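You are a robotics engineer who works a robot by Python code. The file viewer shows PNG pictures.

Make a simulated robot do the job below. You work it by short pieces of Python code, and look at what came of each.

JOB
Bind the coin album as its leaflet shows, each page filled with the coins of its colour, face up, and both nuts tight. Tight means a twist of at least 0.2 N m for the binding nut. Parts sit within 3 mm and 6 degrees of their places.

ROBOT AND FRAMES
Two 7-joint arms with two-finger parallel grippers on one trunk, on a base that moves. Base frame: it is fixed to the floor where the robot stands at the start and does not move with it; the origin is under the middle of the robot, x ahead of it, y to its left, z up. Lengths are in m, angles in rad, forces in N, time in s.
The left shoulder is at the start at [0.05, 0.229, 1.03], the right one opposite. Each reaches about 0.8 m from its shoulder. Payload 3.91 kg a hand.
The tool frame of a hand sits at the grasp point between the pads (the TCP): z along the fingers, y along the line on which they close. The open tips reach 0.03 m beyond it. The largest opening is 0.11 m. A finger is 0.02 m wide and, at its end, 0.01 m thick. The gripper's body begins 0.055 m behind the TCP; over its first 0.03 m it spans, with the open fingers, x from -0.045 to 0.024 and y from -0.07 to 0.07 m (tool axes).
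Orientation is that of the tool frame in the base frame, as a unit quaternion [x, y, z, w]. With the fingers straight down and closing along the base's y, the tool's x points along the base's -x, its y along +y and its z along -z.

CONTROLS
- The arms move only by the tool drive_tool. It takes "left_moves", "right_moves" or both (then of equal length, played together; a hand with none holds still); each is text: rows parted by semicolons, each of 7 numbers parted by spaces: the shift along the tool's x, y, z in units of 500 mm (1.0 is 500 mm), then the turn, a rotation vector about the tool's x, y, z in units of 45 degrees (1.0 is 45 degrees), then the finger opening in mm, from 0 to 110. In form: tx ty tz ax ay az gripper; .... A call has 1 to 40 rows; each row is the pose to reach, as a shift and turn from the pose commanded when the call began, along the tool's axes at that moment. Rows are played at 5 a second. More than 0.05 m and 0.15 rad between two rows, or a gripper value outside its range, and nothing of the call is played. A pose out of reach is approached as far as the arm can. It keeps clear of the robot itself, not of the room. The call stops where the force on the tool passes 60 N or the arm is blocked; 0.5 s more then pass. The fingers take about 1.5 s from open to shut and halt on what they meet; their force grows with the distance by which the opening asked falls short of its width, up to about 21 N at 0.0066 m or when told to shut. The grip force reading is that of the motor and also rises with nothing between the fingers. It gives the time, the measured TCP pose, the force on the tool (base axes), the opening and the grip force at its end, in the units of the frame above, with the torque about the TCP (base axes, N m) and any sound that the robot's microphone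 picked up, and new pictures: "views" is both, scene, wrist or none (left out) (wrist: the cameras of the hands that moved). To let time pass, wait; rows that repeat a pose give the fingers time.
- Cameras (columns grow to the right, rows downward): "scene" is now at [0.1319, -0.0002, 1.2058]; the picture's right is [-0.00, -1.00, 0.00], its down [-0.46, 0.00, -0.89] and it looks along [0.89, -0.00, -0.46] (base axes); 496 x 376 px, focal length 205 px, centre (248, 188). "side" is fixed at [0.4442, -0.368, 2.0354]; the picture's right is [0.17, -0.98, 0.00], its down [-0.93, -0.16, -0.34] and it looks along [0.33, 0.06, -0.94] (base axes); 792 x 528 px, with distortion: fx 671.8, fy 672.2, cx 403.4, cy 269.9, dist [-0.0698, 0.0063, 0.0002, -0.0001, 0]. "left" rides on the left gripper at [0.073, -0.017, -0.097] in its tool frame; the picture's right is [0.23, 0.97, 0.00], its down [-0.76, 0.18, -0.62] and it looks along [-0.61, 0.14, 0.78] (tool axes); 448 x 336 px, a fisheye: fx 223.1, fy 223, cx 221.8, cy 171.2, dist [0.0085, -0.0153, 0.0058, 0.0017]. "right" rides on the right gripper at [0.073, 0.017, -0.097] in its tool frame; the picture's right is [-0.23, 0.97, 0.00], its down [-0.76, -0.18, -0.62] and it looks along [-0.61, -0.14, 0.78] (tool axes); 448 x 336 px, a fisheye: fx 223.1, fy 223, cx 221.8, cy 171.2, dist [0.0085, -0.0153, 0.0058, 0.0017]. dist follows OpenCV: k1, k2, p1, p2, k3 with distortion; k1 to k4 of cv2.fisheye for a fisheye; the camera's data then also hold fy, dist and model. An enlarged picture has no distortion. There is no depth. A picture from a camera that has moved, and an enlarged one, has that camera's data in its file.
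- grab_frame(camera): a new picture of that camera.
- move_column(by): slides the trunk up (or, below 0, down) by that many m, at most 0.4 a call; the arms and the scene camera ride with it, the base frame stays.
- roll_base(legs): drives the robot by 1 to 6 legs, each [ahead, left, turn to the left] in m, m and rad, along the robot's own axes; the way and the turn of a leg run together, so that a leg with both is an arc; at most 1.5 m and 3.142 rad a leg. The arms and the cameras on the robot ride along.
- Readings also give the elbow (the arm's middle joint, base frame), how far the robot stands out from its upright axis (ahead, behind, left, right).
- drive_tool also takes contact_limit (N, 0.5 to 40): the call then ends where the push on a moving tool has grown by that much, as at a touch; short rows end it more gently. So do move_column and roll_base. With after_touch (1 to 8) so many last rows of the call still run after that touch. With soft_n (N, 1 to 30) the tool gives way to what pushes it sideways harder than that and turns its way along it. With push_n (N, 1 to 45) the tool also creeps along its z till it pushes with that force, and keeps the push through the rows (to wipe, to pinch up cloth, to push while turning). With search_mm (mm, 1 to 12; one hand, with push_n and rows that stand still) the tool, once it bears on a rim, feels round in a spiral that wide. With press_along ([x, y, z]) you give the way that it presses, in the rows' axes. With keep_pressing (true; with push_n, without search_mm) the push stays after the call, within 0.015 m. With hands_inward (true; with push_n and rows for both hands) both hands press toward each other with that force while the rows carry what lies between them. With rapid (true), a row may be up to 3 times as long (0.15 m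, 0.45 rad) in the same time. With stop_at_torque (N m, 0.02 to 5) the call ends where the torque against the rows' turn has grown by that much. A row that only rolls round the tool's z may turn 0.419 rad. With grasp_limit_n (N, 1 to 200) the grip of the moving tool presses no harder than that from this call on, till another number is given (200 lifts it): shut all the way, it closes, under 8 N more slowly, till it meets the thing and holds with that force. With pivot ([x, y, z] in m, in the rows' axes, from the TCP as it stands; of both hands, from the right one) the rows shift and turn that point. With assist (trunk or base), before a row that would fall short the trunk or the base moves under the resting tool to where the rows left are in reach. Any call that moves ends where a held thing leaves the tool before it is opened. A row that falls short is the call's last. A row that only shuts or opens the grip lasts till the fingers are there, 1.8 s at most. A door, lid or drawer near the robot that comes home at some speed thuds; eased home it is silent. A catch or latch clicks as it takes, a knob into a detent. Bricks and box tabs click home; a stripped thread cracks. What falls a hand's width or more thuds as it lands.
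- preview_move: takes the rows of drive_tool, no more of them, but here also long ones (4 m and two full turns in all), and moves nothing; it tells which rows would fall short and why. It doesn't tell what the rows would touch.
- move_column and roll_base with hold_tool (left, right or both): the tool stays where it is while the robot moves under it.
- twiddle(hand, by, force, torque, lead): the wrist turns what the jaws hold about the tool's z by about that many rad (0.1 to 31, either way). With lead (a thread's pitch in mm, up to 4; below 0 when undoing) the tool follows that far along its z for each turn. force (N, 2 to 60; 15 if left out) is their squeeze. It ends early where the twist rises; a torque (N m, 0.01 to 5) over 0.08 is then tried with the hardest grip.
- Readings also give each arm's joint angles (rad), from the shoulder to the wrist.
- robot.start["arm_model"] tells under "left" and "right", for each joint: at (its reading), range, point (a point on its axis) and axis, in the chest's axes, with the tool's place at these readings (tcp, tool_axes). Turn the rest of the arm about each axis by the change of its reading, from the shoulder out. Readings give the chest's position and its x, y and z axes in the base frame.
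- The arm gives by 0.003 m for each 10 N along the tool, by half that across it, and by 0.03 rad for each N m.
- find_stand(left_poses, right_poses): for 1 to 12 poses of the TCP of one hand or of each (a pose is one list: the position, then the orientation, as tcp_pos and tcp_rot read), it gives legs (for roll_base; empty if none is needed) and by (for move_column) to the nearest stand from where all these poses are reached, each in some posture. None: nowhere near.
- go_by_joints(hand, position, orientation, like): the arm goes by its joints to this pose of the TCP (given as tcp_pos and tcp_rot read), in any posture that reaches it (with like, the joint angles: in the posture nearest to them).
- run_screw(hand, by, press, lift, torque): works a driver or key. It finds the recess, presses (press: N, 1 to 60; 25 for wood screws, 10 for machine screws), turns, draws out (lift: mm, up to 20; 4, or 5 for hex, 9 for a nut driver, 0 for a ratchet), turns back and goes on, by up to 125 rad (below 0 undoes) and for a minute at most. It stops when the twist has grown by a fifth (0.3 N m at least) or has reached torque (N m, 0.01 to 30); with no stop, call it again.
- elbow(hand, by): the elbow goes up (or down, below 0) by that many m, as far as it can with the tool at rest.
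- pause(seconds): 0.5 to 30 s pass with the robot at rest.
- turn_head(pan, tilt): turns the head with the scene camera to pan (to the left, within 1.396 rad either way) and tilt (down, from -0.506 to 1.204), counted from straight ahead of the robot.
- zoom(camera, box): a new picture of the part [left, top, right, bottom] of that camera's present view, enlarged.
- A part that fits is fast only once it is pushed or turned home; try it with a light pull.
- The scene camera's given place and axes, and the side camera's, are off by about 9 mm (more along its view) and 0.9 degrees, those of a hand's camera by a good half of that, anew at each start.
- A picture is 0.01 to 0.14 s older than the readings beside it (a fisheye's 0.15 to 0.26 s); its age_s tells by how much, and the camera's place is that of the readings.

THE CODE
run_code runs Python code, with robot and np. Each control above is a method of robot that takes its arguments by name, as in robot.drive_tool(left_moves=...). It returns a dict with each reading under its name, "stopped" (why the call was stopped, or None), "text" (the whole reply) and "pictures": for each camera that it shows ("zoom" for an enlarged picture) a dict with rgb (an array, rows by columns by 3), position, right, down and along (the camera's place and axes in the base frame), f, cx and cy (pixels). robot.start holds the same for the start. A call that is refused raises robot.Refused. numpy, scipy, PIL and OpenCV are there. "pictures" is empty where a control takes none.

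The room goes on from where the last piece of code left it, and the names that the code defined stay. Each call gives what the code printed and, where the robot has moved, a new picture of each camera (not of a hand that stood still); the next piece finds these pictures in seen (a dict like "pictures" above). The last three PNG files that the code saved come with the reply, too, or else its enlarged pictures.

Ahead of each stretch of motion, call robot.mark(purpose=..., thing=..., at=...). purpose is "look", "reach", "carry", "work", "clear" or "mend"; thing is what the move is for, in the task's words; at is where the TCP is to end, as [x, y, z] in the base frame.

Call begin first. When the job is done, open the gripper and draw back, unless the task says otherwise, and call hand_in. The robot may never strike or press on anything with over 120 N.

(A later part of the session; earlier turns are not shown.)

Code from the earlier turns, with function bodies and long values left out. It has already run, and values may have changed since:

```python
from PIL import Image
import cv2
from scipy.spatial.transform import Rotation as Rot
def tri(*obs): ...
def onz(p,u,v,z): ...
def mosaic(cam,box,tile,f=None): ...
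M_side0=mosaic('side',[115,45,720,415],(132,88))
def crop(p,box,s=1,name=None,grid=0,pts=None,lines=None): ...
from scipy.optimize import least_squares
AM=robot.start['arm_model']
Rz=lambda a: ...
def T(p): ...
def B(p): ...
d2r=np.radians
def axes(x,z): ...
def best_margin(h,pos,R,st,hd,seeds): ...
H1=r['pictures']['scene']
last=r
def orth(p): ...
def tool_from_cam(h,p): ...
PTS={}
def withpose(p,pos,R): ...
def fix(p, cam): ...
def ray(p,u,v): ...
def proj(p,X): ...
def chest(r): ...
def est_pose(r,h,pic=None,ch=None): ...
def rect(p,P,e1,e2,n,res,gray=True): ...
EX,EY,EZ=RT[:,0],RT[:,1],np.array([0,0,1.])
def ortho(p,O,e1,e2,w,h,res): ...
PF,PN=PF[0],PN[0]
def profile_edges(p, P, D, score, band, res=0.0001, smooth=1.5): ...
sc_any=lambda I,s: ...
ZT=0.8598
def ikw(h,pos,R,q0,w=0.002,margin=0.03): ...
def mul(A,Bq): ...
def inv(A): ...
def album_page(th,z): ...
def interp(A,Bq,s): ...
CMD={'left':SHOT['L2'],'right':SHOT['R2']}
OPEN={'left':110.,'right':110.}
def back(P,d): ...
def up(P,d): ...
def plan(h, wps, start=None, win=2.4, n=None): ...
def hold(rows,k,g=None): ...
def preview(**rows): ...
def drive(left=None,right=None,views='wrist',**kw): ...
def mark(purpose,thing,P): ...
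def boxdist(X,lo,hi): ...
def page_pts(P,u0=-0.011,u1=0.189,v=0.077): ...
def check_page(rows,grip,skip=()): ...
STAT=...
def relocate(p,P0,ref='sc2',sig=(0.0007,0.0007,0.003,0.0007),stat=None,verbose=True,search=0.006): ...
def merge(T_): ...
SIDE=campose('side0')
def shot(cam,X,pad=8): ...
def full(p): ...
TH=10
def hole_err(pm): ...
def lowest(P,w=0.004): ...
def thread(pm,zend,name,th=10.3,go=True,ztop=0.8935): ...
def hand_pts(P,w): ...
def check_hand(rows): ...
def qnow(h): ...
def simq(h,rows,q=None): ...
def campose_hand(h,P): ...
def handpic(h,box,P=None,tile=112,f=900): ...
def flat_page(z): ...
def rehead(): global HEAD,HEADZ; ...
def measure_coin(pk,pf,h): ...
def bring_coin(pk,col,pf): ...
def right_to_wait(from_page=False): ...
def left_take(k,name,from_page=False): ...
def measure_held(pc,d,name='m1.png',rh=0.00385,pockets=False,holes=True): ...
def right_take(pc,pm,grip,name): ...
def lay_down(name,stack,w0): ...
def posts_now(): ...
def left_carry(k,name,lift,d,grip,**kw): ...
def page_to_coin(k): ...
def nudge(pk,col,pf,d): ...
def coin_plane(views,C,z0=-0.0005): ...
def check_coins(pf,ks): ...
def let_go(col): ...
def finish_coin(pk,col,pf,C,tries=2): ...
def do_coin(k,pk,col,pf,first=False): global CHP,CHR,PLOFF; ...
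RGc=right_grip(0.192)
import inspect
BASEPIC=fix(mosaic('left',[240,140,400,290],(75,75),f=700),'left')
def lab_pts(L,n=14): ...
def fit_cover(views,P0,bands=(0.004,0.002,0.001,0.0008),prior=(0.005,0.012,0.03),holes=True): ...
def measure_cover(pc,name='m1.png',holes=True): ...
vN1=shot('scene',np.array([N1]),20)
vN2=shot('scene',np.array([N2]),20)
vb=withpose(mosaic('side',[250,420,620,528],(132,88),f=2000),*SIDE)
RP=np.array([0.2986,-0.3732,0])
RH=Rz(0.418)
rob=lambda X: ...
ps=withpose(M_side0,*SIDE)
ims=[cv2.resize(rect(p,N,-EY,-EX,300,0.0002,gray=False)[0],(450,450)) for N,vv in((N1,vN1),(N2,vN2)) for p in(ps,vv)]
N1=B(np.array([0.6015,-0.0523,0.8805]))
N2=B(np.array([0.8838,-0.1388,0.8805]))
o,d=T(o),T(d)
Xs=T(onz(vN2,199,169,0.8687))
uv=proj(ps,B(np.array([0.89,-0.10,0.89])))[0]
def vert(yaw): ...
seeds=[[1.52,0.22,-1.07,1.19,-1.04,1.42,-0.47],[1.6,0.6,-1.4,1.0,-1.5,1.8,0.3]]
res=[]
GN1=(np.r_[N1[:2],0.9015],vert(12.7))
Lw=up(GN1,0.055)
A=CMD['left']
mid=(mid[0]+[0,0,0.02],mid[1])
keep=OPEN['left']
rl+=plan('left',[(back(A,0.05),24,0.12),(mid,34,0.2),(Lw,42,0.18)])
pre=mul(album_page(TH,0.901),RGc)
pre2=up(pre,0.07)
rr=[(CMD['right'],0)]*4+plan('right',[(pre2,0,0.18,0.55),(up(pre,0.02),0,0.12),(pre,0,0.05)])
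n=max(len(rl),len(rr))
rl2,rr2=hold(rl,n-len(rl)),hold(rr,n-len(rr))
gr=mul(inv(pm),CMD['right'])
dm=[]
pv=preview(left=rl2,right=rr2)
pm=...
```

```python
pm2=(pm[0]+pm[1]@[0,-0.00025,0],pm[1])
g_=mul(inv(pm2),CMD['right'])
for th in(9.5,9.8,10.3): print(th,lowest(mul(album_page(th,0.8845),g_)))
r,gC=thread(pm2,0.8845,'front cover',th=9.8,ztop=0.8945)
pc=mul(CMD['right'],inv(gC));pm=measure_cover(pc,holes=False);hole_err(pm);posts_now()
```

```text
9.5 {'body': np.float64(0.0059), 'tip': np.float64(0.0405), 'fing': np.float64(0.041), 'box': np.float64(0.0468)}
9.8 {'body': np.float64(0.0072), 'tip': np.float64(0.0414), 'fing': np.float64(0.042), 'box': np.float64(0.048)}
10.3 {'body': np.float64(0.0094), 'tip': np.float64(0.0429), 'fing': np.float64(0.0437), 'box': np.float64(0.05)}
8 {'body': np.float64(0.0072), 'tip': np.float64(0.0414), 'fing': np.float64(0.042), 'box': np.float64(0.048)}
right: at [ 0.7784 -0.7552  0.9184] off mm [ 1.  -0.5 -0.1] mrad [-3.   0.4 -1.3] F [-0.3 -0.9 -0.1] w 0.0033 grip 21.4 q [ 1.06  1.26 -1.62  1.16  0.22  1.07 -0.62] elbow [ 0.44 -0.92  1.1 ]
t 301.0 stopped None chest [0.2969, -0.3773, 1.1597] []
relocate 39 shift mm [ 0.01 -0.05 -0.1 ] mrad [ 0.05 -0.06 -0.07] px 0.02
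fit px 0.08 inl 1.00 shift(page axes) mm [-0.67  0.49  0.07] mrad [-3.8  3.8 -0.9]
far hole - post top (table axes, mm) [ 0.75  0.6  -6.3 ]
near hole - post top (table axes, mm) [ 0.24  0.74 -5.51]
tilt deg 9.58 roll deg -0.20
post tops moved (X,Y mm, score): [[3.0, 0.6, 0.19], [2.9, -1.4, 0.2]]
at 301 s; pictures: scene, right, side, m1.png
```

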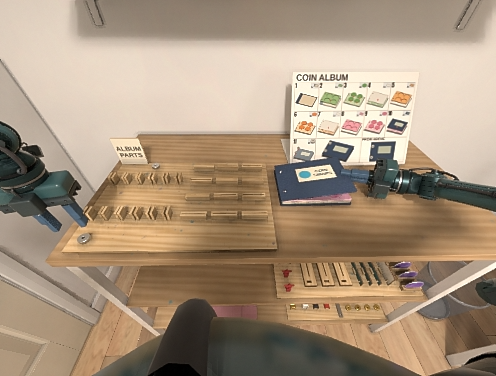

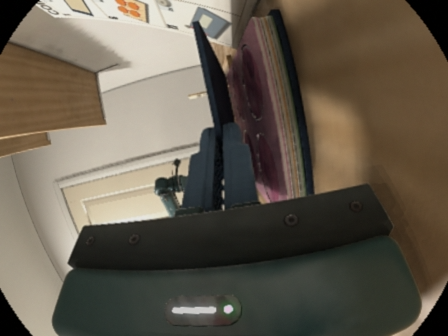

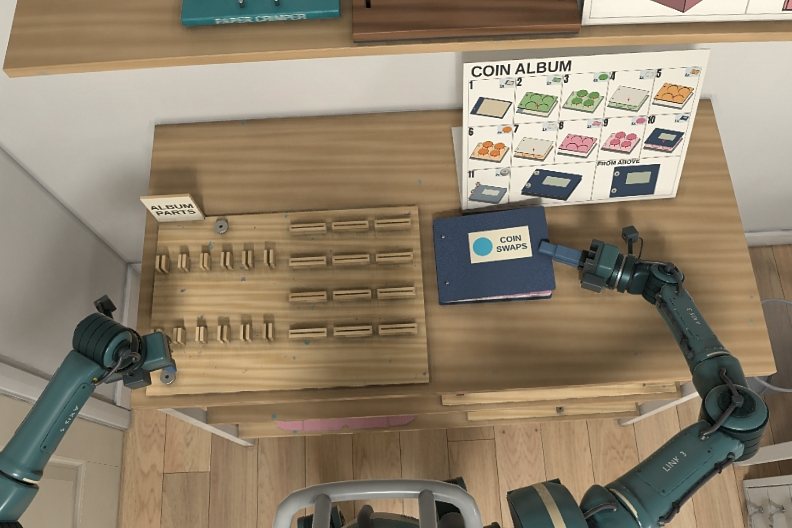

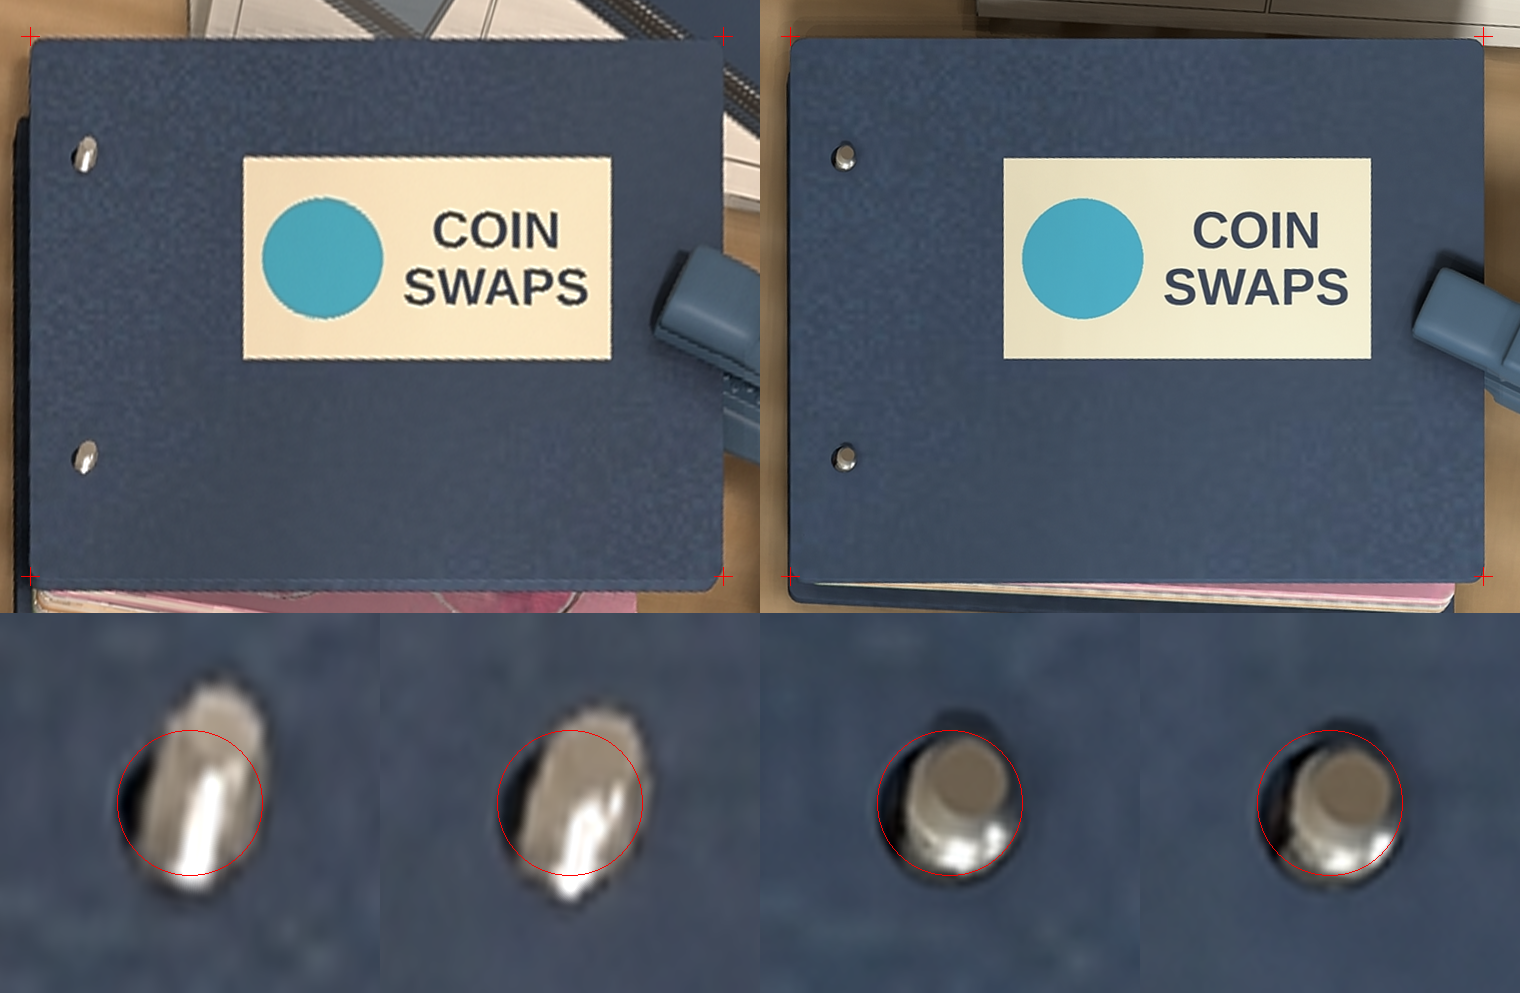

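```python
r=lay_down('front cover',0.0196,4)
pcv=measure_cover(flat_page(0.8814),holes=False);hole_err(pcv)
```

```text
open to 43 {'body': np.float64(0.0072), 'tip': np.float64(0.0222), 'fing': np.float64(0.0227), 'box': np.float64(0.048)}
right: at [ 0.7781 -0.7831  0.9193] off mm [ 0.6 -0.4  0.7] mrad [ 2.8  0.2 -0.8] F [-0.3 -0.  -0.5] w 0.0425 grip 0.0 q [ 1.04  1.25 -1.61  1.05  0.22  1.17 -0.6 ] elbow [ 0.44 -0.92  1.1 ]
t 303.7 stopped None chest [0.2968, -0.3773, 1.1597] []
relocate 41 shift mm [-0.12  0.02  0.12] mrad [ 0.01 -0.02  0.02] px 0.02
fit px 0.12 inl 1.00 shift(page axes) mm [ 0.69  0.37 -0.01] mrad [-3.1 -0.8  0.7]
far hole - post top (table axes, mm) [ 0.63 -0.65 -9.34]
near hole - post top (table axes, mm) [ 0.11 -0.72 -8.6 ]
tilt deg 0.04 roll deg -0.18
at 304 s; pictures: scene, right, side, m1.png
```

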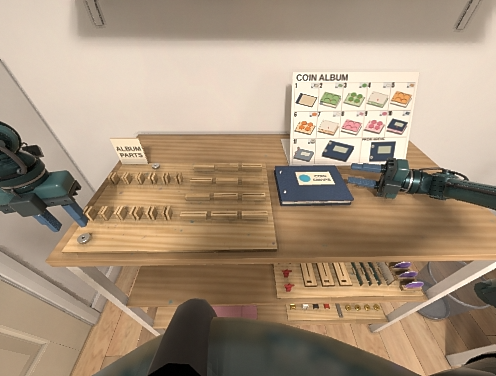

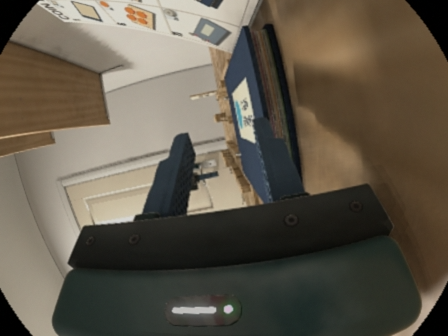

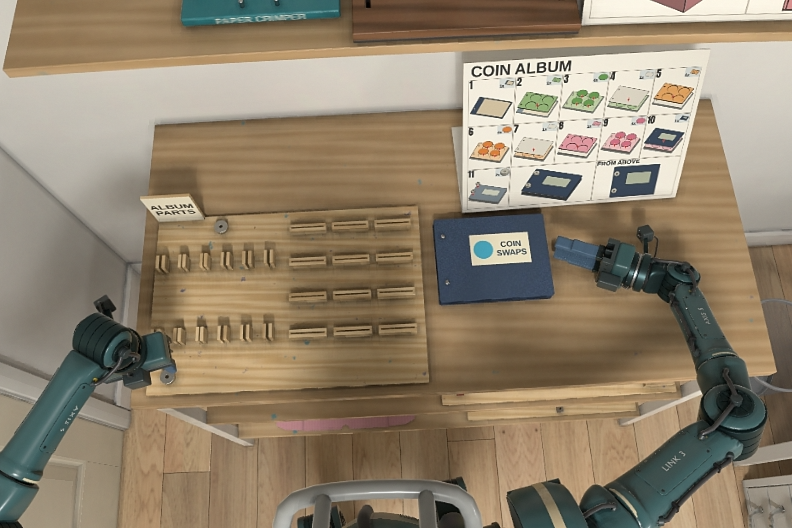

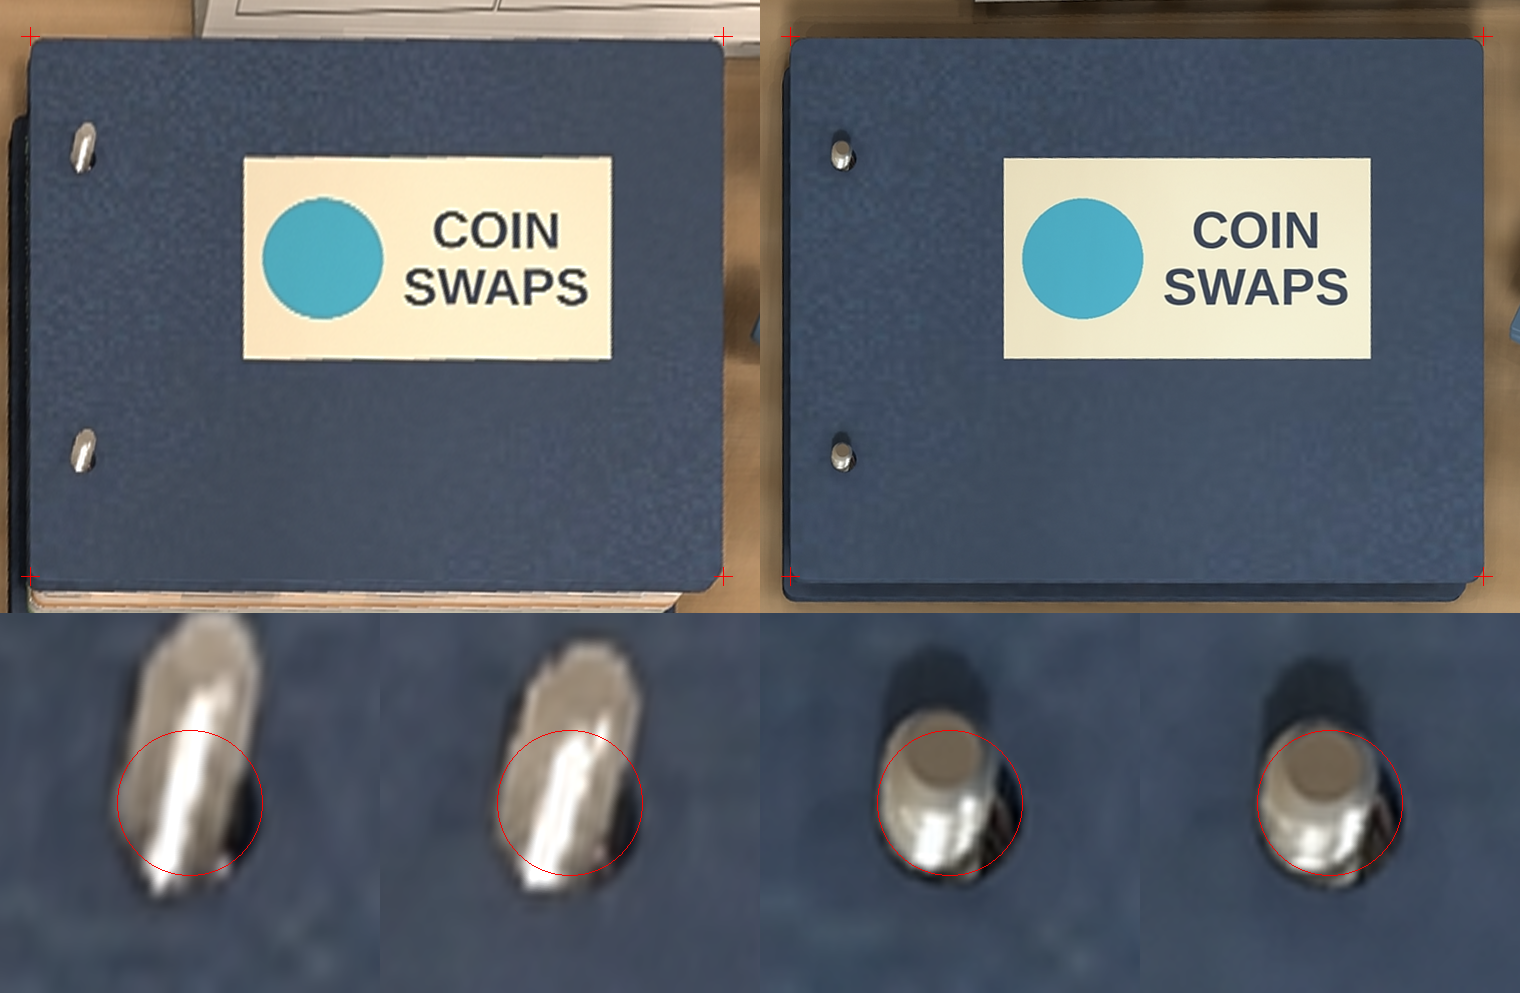

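```python
pr_=fix(seen['right'],'right') 
uv=proj(pr_,np.array([PF,PN]));print(uv)
ims=[]
for u,v in uv:
    z=robot.zoom(camera='right',box=[int(u)-16,int(v)-12,int(u)+16,int(v)+12])['pictures']['zoom'];ims.append(z['rgb'])
Image.fromarray(np.concatenate(ims,1)).save('p.png')
z=mosaic('side',[462,150,690,208],(132,88));crop(z,full(z),1.1,'l.png')
```

```text
[[224.7853  99.4874]
 [236.1026 154.1828]]
at 304 s; pictures: p.png, l.png
```

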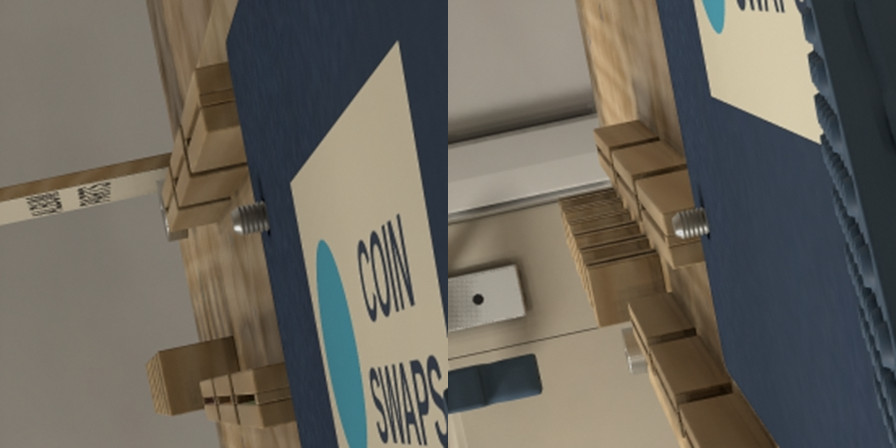

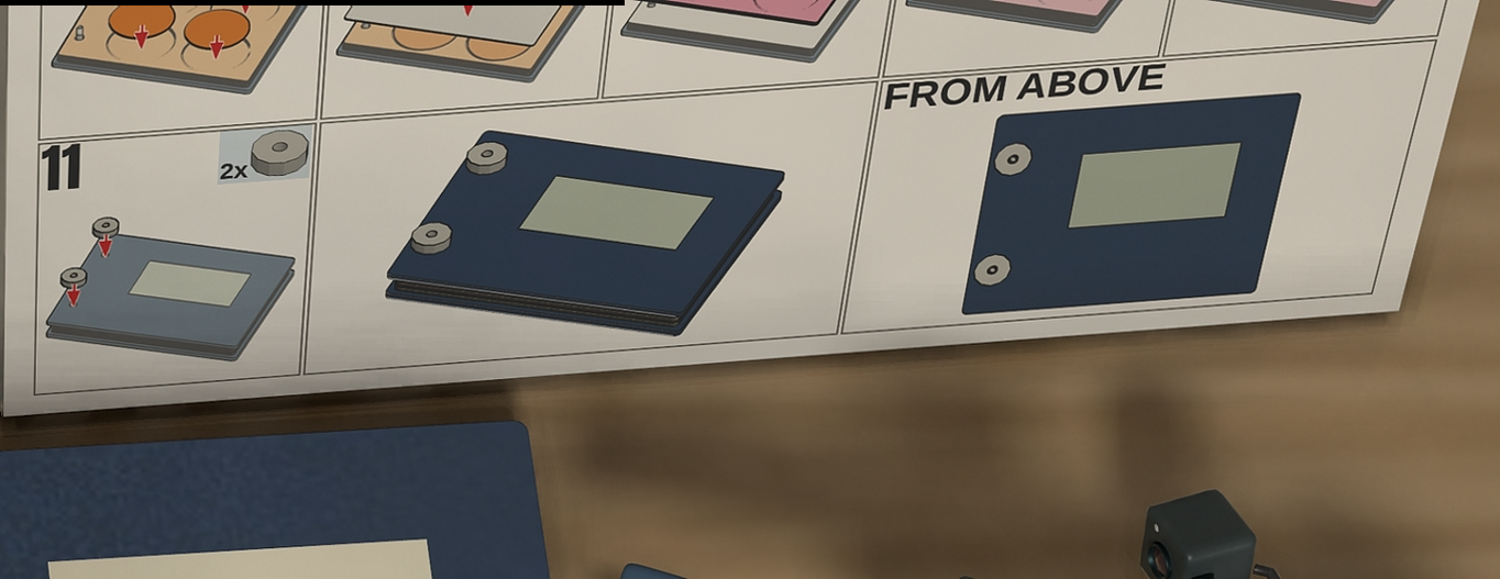

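```python
ims=[]
for Pp,(u,v) in zip((PF,PN),uv):
    z=fix(robot.zoom(camera='right',box=[int(u)-28,int(v)-28,int(u)+28,int(v)+28])['pictures']['zoom'],'right')
    dv=Pp-np.array(z['position']);dv[2]=0;dv/=np.linalg.norm(dv);e1=np.cross(dv,EZ)
    I=ortho(z,Pp-0.003*dv-0.007*e1+[0,0,0.004],e1,-EZ,0.014,0.014,0.00002);I[::50,:14]=255;ims.append(I)
    g=I.astype(float).mean(2)[:,270:430].mean(1);from scipy.signal import find_peaks
    pk,_=find_peaks(-g,prominence=3);print(np.round(pk*0.02,2),np.diff(pk)*0.02,z['f'])
Image.fromarray(np.concatenate(ims,1)).save('p.png')
```

```text
[ 3.72  5.92  6.94  7.9   9.06  9.96 11.   13.36] [2.2  1.02 0.96 1.16 0.9  1.04 2.36] 1578.6
[ 0.52  2.98  5.56  6.56  7.58  8.58  9.56 11.18] [2.46 2.58 1.   1.02 1.   0.98 1.62] 1671.2
at 304 s; pictures: p.png
```

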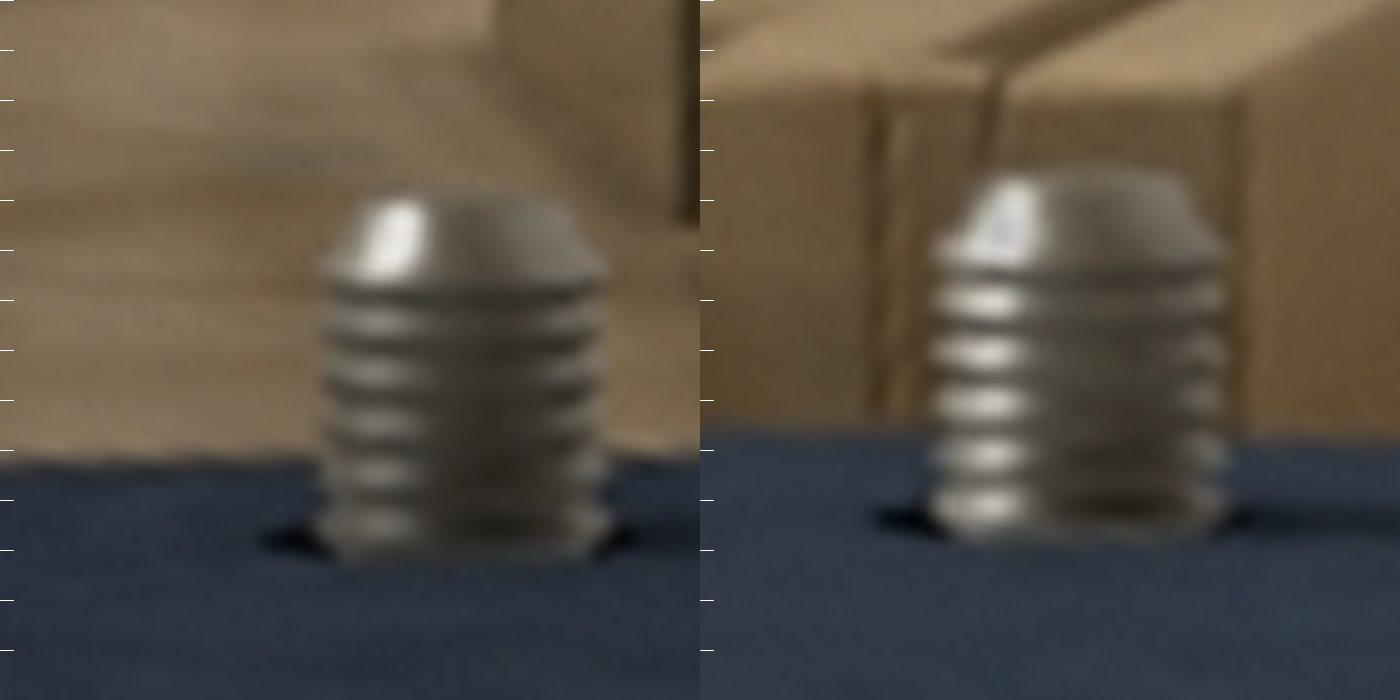

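```python
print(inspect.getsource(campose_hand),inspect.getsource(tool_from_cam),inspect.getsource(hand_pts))
hp=handpic('left',[164,56,276,168]);
def nut_edges(views,C,yaw,R=None,af=0.01255,bands=(0.002,0.0008,0.0005),freez=False,zprior=0.002):
    # fit the top face's twelve flats; C centre of the top face
    R=np.eye(3) if R is None else R;C0=C.copy()
    for band in bands:
        data=[]
        for p in views:
            an=np.repeat(yaw+np.arange(12)*np.pi/6,5);s_=np.tile(np.linspace(-0.0022,0.0022,5),12)
            D=np.cos(an)[:,None]*R[:,0]+np.sin(an)[:,None]*R[:,1];Tn=np.cross(R[:,2],D)
            E,st=profile_edges(p,C+af*D+s_[:,None]*Tn,D,sc_any,band);m=st>0.2*np.percentile(st,70)
            o=np.array(p['position']);d=E-o;d/=np.linalg.norm(d,axis=1)[:,None];data.append((o,d[m],an[m]-yaw))
        def f(x):
            Cc=C+x[:3];out=[]
            for o,d,an in data:
                X=o+d*((Cc-o)@R[:,2]/(d@R[:,2]))[:,None];a=an+yaw+x[3];out.append((((X-Cc)@R)[:,0]*np.cos(a)+((X-Cc)@R)[:,1]*np.sin(a)-af-x[4])*1e4)
            return np.concatenate(out+[[(Cc-C0)@R[:,2]/(zprior if freez else 1e-6),x[4]/0.0002]])
        s=least_squares(f,np.zeros(5),loss='cauchy',f_scale=1.0,x_scale=[1e-3]*3+[1e-2,1e-3]);C=C+s.x[:3];yaw+=s.x[3];af+=s.x[4]
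    print('nut',np.round(T(C),4),'flat yaw',round(np.degrees(yaw)-13.4,1),'across flats',round(af*2e3,2),'res mm %.2f'%(0.1*np.median(np.abs(s.fun[:-2]))));return C,yaw
rehead();vs1,vh1=shot('side',np.array([N1]),20),shot('scene',np.array([N1]),20);vs2,vh2=shot('side',np.array([N2]),20),shot('scene',np.array([N2]),20)
N1m,y1_=nut_edges([vs1,vh1],N1,d2r(26.1),freez=True);N2m,y2_=nut_edges([vs2,vh2],N2,d2r(26.1),freez=True)
Ch,_=nut_edges([hp],N1m,d2r(26.1))
crop(hp,full(hp),1.6,'n.png',pts=proj(hp,np.array([Ch,N1m])))
def press_pose(X,Y,phi=35,pitch=38,dz=0.0):
    a,b=d2r(phi),d2r(pitch);z=B(np.array([np.sin(a)*np.cos(b),np.cos(a)*np.cos(b),-np.sin(b)]));R=axes(B(np.array([np.cos(a),-np.sin(a),0])),z)
    P=(B(np.array([X,Y,0.9]))-0.03*z,R);return (P[0]+[0,0,0.8834+dz-ZT-lowest(P,0.0)['tip']],R)
CHP,CHR=chest(last)
def chest_at(X,Y,hd): return B(np.array([X,Y,1.16])),Rz(d2r(hd+13.4))
for phi,pitch in((25,35),(35,38),(45,40)):
    PP=press_pose(0.765,-0.715,phi,pitch,0.03);CHP,CHR=chest(last);q,e=ikw('right',*PP,qnow('right'));out=[np.round(np.r_[q,e],2)]
    for s in np.linspace(0.1,1,10):
        CHP,CHR=chest_at(0.204+s*0.021,-0.432-s*0.068,10.5-30.5*s);q,e=ikw('right',*PP,q,w=0.004)
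    print(phi,pitch,out[0],np.round(np.r_[q,e],2),lowest(PP,0),np.round(T(PP[0]),3))
CHP,CHR=chest(last);print(np.round(AM['right']['range'],2).tolist())
```

```text
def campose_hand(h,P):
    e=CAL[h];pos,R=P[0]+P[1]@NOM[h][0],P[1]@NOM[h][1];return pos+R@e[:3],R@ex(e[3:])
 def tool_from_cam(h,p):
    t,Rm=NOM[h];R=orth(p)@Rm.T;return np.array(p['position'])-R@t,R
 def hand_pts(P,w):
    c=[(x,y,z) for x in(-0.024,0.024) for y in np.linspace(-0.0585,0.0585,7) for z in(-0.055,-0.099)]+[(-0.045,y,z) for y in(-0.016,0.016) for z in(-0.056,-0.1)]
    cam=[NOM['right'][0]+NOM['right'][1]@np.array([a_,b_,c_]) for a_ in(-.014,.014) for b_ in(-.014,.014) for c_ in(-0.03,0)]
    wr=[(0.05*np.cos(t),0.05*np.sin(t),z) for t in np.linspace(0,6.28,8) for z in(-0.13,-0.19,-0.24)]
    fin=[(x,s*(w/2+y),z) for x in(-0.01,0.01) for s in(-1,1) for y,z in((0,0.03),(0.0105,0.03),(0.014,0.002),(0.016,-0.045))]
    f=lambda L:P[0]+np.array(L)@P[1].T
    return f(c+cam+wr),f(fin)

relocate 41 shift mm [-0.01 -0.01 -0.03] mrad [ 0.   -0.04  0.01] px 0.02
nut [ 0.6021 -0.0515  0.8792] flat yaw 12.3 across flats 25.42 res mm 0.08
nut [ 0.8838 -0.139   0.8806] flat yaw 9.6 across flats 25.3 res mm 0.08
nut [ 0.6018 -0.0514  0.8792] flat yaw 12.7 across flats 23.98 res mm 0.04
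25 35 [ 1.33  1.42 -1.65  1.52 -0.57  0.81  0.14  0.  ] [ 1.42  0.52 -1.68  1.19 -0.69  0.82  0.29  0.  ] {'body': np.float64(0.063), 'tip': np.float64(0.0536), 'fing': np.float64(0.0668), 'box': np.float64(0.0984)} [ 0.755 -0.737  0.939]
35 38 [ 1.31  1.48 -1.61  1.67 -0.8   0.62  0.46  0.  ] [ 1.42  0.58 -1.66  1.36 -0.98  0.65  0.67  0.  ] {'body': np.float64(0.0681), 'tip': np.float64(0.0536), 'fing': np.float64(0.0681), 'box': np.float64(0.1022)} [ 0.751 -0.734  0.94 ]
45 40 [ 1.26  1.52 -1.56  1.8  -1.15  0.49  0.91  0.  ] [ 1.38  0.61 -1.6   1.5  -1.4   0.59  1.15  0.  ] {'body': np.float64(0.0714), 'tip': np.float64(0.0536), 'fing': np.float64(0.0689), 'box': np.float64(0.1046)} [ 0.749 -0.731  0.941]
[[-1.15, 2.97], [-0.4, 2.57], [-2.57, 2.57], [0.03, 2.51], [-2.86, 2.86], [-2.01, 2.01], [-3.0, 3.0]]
at 304 s; pictures: n.png
```

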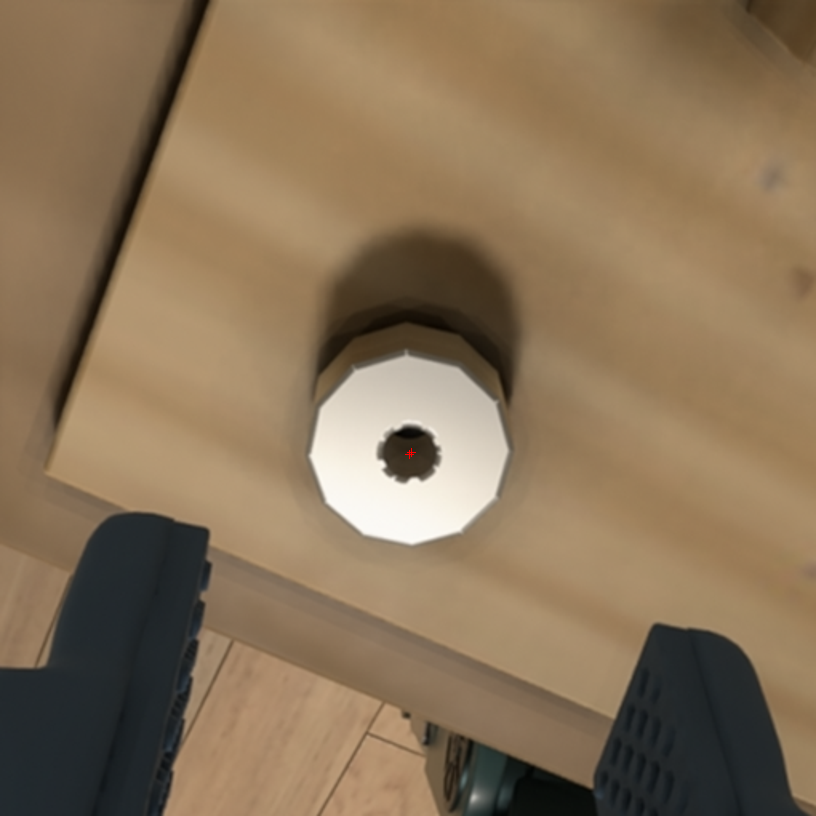

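```python
print('cabinet',T(onz(BASEPIC,385,225,0)),'leg',T(onz(BASEPIC,345,122,0)))
GN1=(B(np.array([0.6018,-0.0517,0.9012])),vert(12.6))
rl=plan('left',[(up(GN1,0.02),40,0.09),(GN1,36,0.05)]);rl=hold(rl,1,0)
HOV=press_pose(0.765,-0.715,30,37,0.03);A=CMD['right']
W1=(A[0]+[0,0,0.04],interp(A,HOV,0.25)[1])
rr=plan('right',[(W1,25,0.1),(HOV,0,0.1,0.6)])
def cover_clear(rows):
    m=[]
    for P,g in rows:
        b_,f_=hand_pts(P,g/1000);Q=(np.r_[b_,f_]-pcv[0])@pcv[1];m.append(min(boxdist(Q,[-0.016,-0.081,-0.03],[0.192,0.081,0.002]).min(),np.r_[b_,f_][:,2].min()-ZT))
    return np.round(m,3)
print(len(rl),len(rr),cover_clear(rr),check_hand(rr))
n=max(len(rl),len(rr));rl=[(CMD['left'],OPEN['left'])]*(n-len(rl))+rl
pv=preview(left=rl,right=hold(rr,n-len(rr)));print(pv)
if pv.startswith('every') and cover_clear(rr).min()>0.004:
    mark('reach','binding nut 1',GN1);r=drive(left=rl,right=rr)
```

```text
cabinet [-1.5518 -1.1535 -0.    ] leg [-1.2992 -1.4276  0.    ]
8 8 [0.008 0.018 0.032 0.039 0.037 0.033 0.031 0.03 ] ('body', {'table': 0.013}, 'fingers', {'table': 0.028})
every row is in reach
left: at [ 0.602  -0.0527  0.9016] off mm [ 0.2 -1.   0.4] mrad [-2.4  1.3  0.5] F [0.3 0.7 0.2] w 0.0236 grip 21.0 q [ 1.41  1.03 -1.57  1.73 -1.67  1.45  0.75] elbow [0.34 0.08 1.13]
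right: at [ 0.7527 -0.7366  0.941 ] off mm [-0.3 -0.9  1.2] mrad [-0.9 -5.1  0.7] F [ 0.3  0.7 -0.4] w 0.0001 grip 15.9 q [ 1.4   1.45 -1.7   1.6  -0.67  0.71  0.3 ] elbow [ 0.4  -0.94  1.15]
t 305.8 stopped None chest [0.2968, -0.3773, 1.1597] []
at 306 s; pictures: scene, right, left, side
```

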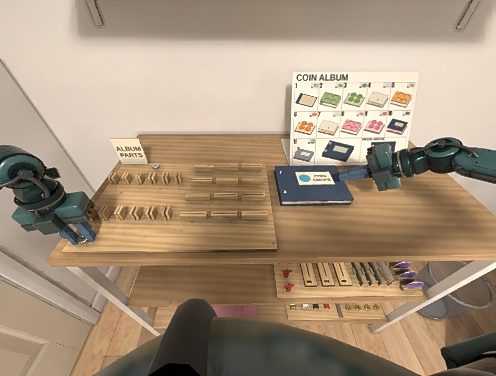

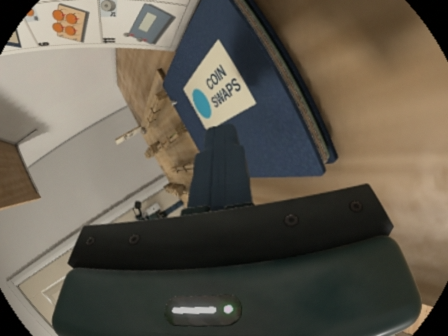

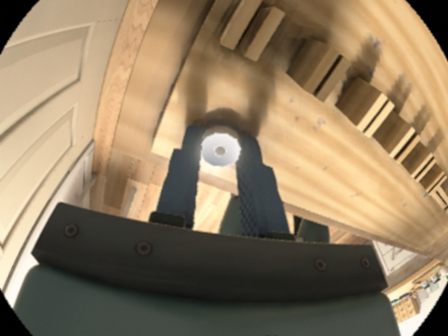

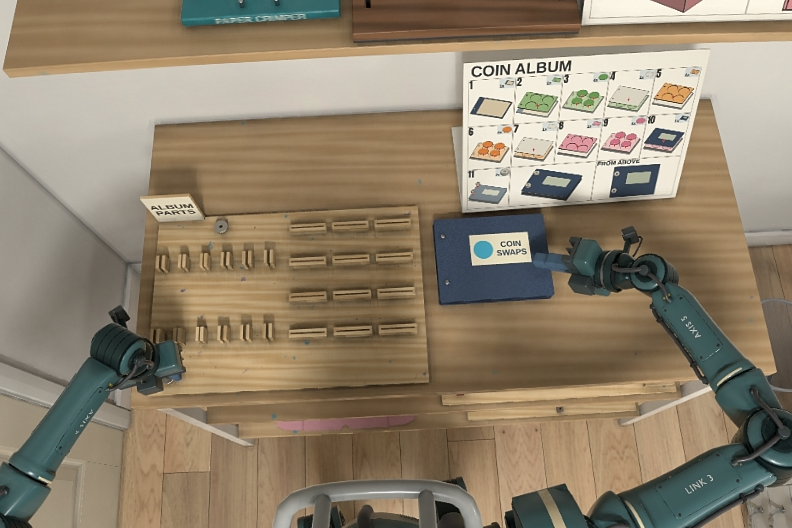

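```python
hp=handpic('left',[164,94,276,206]);Cg,yg=nut_edges([hp],np.r_[GN1[0][:2],0.8803],d2r(26.1),af=0.0122)
NIN=CMD['left'][1].T@(Cg-CMD['left'][0]);print('nut top in tool',NIN)
U=up(CMD['left'],0.075);rows=[(P,0) for P,g in plan('left',[(U,0,0.13)])]
mark('carry','binding nut 1',U);r=drive(left=rows,views='none')
assert r['left_gripper_width']>0.02
x,y,h=r['robot x, y, heading'];tgt=B(np.array([0.22,-0.50,0]));th=d2r(-20+13.4)-h
dsp=Rz(h)[:2,:2].T@(tgt[:2]-[x,y]);V=np.array([[np.sin(th),-(1-np.cos(th))],[1-np.cos(th),np.sin(th)]])/th;leg=np.linalg.solve(V,dsp);print(leg,th)
Lp=tgt+Rz(th)@(U[0]-[x,y,0]);robot.mark(purpose='carry',thing='binding nut 1',at=[round(float(v),4) for v in Lp])
r=robot.roll_base(legs=[[float(leg[0]),float(leg[1]),float(th)]],hold_tool='right');print(r['text']);last=r
```

```text
nut [ 0.6018 -0.0514  0.8803] flat yaw 21.6 across flats 24.06 res mm 0.05
nut top in tool [ 0.0001 -0.0002  0.0209]
left: at [ 0.6026 -0.0533  0.9772] off mm [ 0.8 -1.6  1. ] mrad [-2.6  1.9  0.8] F [ 0.6  0.2 -0.3] w 0.0236 grip 21.0 q [ 1.53  1.04 -1.49  1.75 -1.58  1.62  0.75] elbow [0.33 0.08 1.15]
t 307.3 stopped None chest [0.2967, -0.3773, 1.1597] []
[ 0.0218 -0.067 ] -0.5331917306316257
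t: 312.3
left_tcp_pos: [0.8251, -0.1965, 0.9777]
left_tcp_rot: [0.999, -0.043, 0.0, 0.001]
left_wrist_force: [1.1, 0.8, -0.1]
left_wrist_torque: [-0.01, 0.01, 0.0]
left_gripper_width: 0.0236
left_grip_force: 21.2
left_joint angles: [1.524, 1.035, -1.491, 1.751, -1.585, 1.614, 0.754]
left_elbow: [0.6106, 0.0133, 1.1517]
right_tcp_pos: [0.9015, -0.5442, 0.9409]
right_tcp_rot: [0.886, -0.135, 0.066, -0.439]
right_wrist_force: [0.0, -0.5, -0.3]
right_wrist_torque: [-0.01, -0.01, 0.02]
right_gripper_width: 0.0001
right_grip_force: 15.5
right_joint angles: [1.47, 0.506, -1.752, 1.234, -0.731, 0.712, 0.426]
right_elbow: [0.609, -0.8378, 1.1303]
trunk travel left (down, up): [-0.381, 0.122]
robot x, y, heading: [0.326, -0.4389, -0.124]
stands out: [0.666, 0.295, 0.549, 0.43]
chest position: [0.3264, -0.4394, 1.1609]
chest axes: [[0.992, -0.1263, 0.0001], [0.1263, 0.992, 0.0], [-0.0001, 0.0001, 1.0]]
head pan, tilt: [-0.201, 0.77]
at 312 s; pictures: scene, right, left, side, 1153_zoom.png, 1154_zoom.png, 1155_zoom.png
```

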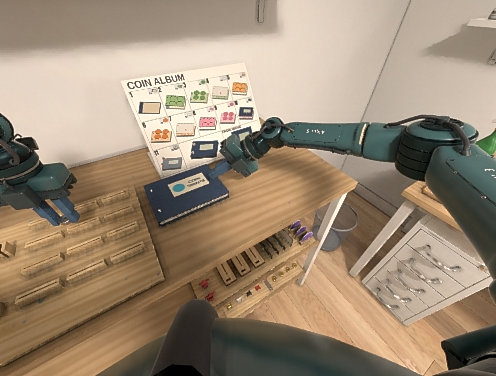

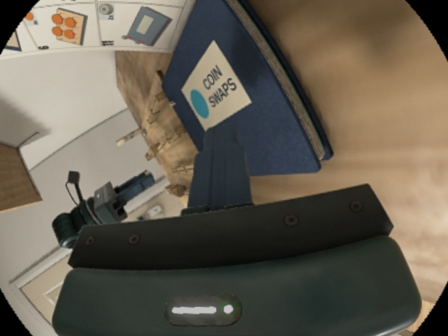

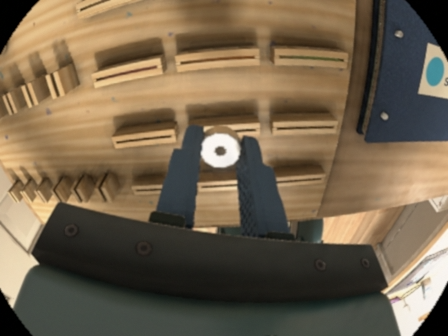

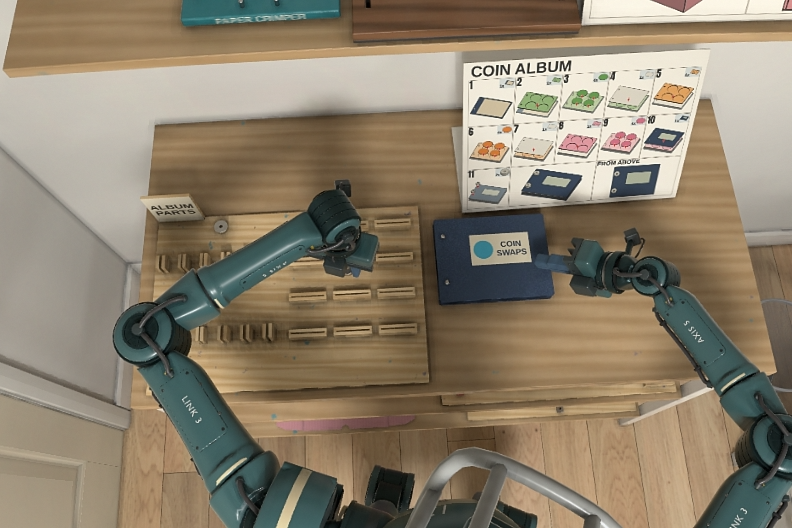

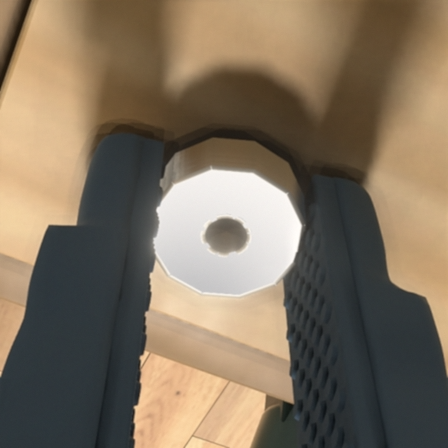

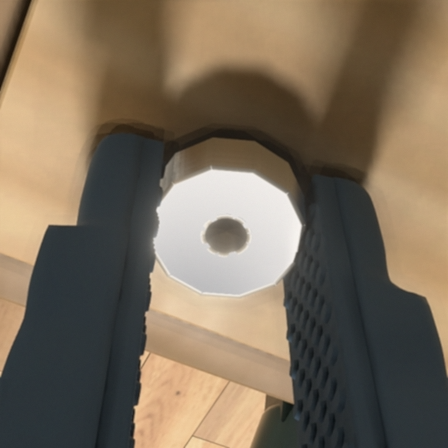

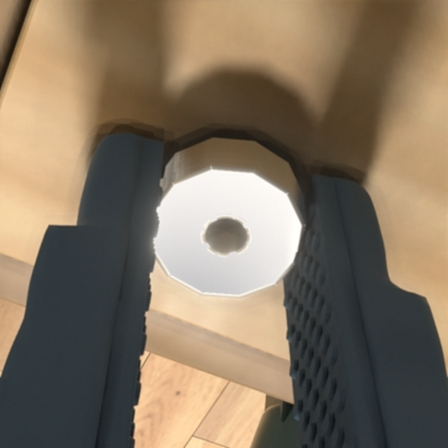

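```python
CHP,CHR=chest(last);print(CHP,CHR[:2,0])
El=est_pose(last,'left',seen['left']);Er=est_pose(last,'right',seen['right'])
yawL=np.degrees(np.arctan2(*T(El[1][:,0])[[1,0]]));print('left est',T(El[0]),yawL,'pred yaw',12.6+np.degrees(-0.1266-0.4149),'right est',T(Er[0]),'was',T(CMD['right'][0]),Rot.from_matrix(Er[1]@CMD['right'][1].T).as_rotvec())
def stat_shots(P,n=2):
    base=withpose(H1,*P);X=np.array([PTS[k] for k,*_ in STAT]);uv=proj(base,X);return uv
h0=fix(seen['scene'],'scene');P0=(np.array(h0['position']),orth(h0));uv=stat_shots(P0)
print(len(uv),np.round(uv).astype(int).tolist())
m1=mosaic('scene',[115,65,260,175],(110,84));m2=mosaic('scene',[0,185,165,310],(110,84))
mm=merge([m1,m2]);HEAD=relocate(mm,P0,sig=(0.003,0.003,0.003,0.005),search=0.012);HEAD=relocate(mm,HEAD,sig=(0.003,0.003,0.003,0.005),search=0.004);HEADZ=last['chest position'][2]
def rehead():
    global HEAD,HEADZ
    cz=last['chest position'][2];P0=(HEAD[0]+[0,0,cz-HEADZ],HEAD[1])
    m1=mosaic('scene',[115,65,260,175],(110,84));m2=mosaic('scene',[0,185,165,310],(110,84))
    P=relocate(merge([m1,m2]),P0,search=0.007);assert P is not P0
    HEAD,HEADZ=P,cz
pcv2=measure_cover(pcv,holes=False);hole_err(pcv2)
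```

```text
[ 0.3264 -0.4394  1.1609] [ 0.992  -0.1263]
left est [ 0.7572 -0.3813  0.9769] -18.360545998121598 pred yaw -18.425664606334074 right est [ 0.7509 -0.7392  0.9411] was [ 0.753  -0.7357  0.9399] [-0.0031  0.0041 -0.0116]
57 [[168, 165], [183, 160], [196, 156], [210, 151], [234, 143], [163, 153], [178, 149], [193, 145], [219, 137], [231, 133], [242, 130], [253, 126], [158, 141], [174, 137], [188, 133], [202, 129], [215, 125], [227, 122], [239, 119], [250, 116], [153, 129], [169, 125], [184, 121], [198, 117], [212, 114], [224, 111], [236, 108], [247, 105], [164, 112], [180, 108], [194, 105], [208, 102], [233, 97], [244, 94], [142, 102], [159, 98], [175, 95], [190, 93], [204, 90], [217, 87], [230, 85], [242, 83], [137, 87], [154, 85], [170, 82], [186, 79], [200, 77], [226, 73], [238, 71], [41, 300], [24, 321], [126, 278], [157, 273], [-48, 368], [133, 176], [212, 248], [289, 202]]
relocate 47 shift mm [0.8  0.2  0.14] mrad [-0.18  0.02 -0.47] px 0.05
relocate 47 shift mm [0.01 0.   0.02] mrad [-0.01  0.03 -0.  ] px 0.05
relocate 47 shift mm [0.01 0.02 0.01] mrad [-0.01  0.02 -0.02] px 0.05
fit px 0.15 inl 1.00 shift(page axes) mm [-0.03  0.02  0.01] mrad [ 0.5  0.6 -0. ]
far hole - post top (table axes, mm) [ 0.65 -0.63 -9.31]
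near hole - post top (table axes, mm) [ 0.13 -0.69 -8.61]
tilt deg 0.01 roll deg -0.15
at 312 s; pictures: m1.png
```

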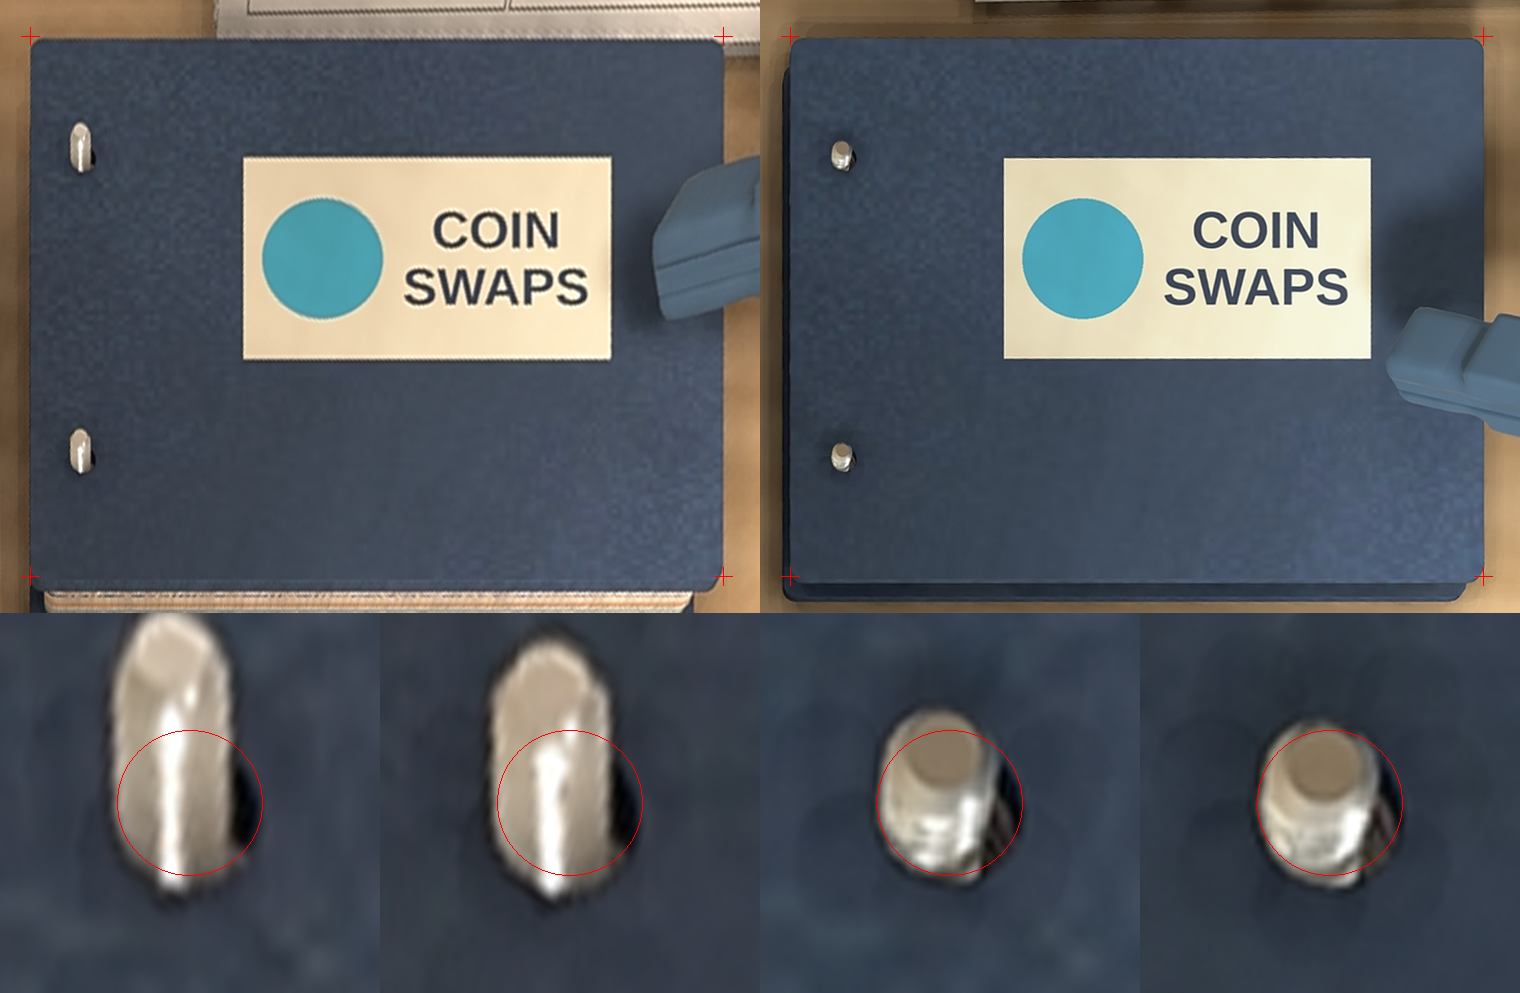

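```python
def from_panel(v,P,w,x,y,x0,y0=803):
    X=P[0]+P[1]@[(x-x0)/19000,w-(y-y0)/19000,0.002];return (v,*proj(v,X)[0])
Xc=page_pts(pcv2);vs,vh=shot('side',np.array([PF,PN]),10),shot('scene',np.array([PF,PN]),10)
for nm,w,a,b,x0 in(('far',0.045,(168,652),(944,758),(190,950)),('near',-0.045,(548,678),(1326,769),(570,1330))):
    X,e=tri(from_panel(vh,pcv2,w,*a,x0[0]),from_panel(vs,pcv2,w,*b,x0[1]));print(nm,np.round(T(X),4),e,np.round(T(X-(PF if w>0 else PN))*1e3,2))
CMD['left']=(El[0],vert(-18.4));CMD['right']=Er;OPEN['left']=0;OPEN['right']=0
NB=0.9012-0.8687   # nut's underside below the TCP
HP=(np.r_[PF[:2],0.8903+0.005+NB],vert(0));A=CMD['left']
W1=(A[0]+(HP[0]-A[0])*[0.85,0.85,0.45],interp(A,HP,0.9)[1])
rl=[(P,0) for P,g in plan('left',[(W1,0,0.17),(HP,0,0.08)])]
PRS=press_pose(0.765,-0.715,30,37,0.002);rr=[(P,0) for P,g in plan('right',[(PRS,0,0.04)])]
n=max(len(rl),len(rr));pv=preview(left=hold(rl,n-len(rl)),right=hold(rr,n-len(rr)));print(n,pv,np.round(simq('left',rl)[-1],2),check_hand(rl))
if pv.startswith('every'):
    mark('carry','binding nut 1',HP);r=drive(left=rl,right=rr)
```

```text
far [ 0.8341 -0.5565  0.8902] [0.0001, 0.0001] [ 0.12  0.38 -0.43]
near [ 0.744  -0.5568  0.8907] [0.0002, 0.0002] [-0.53  0.27  0.53]
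10 every row is in reach [ 1.47  0.39 -1.53  1.01 -1.65  1.53  0.99  0.  ] ('body', {'coins': 0.05, 'leaflet': 0.051}, 'fingers', {'coins': 0.0, 'table': 0.038})
left: at [ 0.834  -0.5577  0.9286] off mm [-0.  -0.8  0.8] mrad [-0.4  0.6  0.1] F [-0.3 -0.9 -1.1] w 0.0236 grip 21.2 q [ 1.47  0.38 -1.52  1.01 -1.66  1.53  0.99] elbow [ 0.65 -0.32  1.13]
right: at [ 0.7522 -0.7371  0.9118] off mm [-0.8 -1.3 -0. ] mrad [-1.5  5.5 -2.8] F [-0.5 -0.4 -0.5] w 0.0001 grip 15.3 q [ 1.4   0.48 -1.74  1.18 -0.73  0.71  0.36] elbow [ 0.4  -0.95  1.11]
t 314.7 stopped None chest [0.3265, -0.4395, 1.1609] []
at 315 s; pictures: scene, right, left, side, 1183_zoom.png, 1184_zoom.png
```

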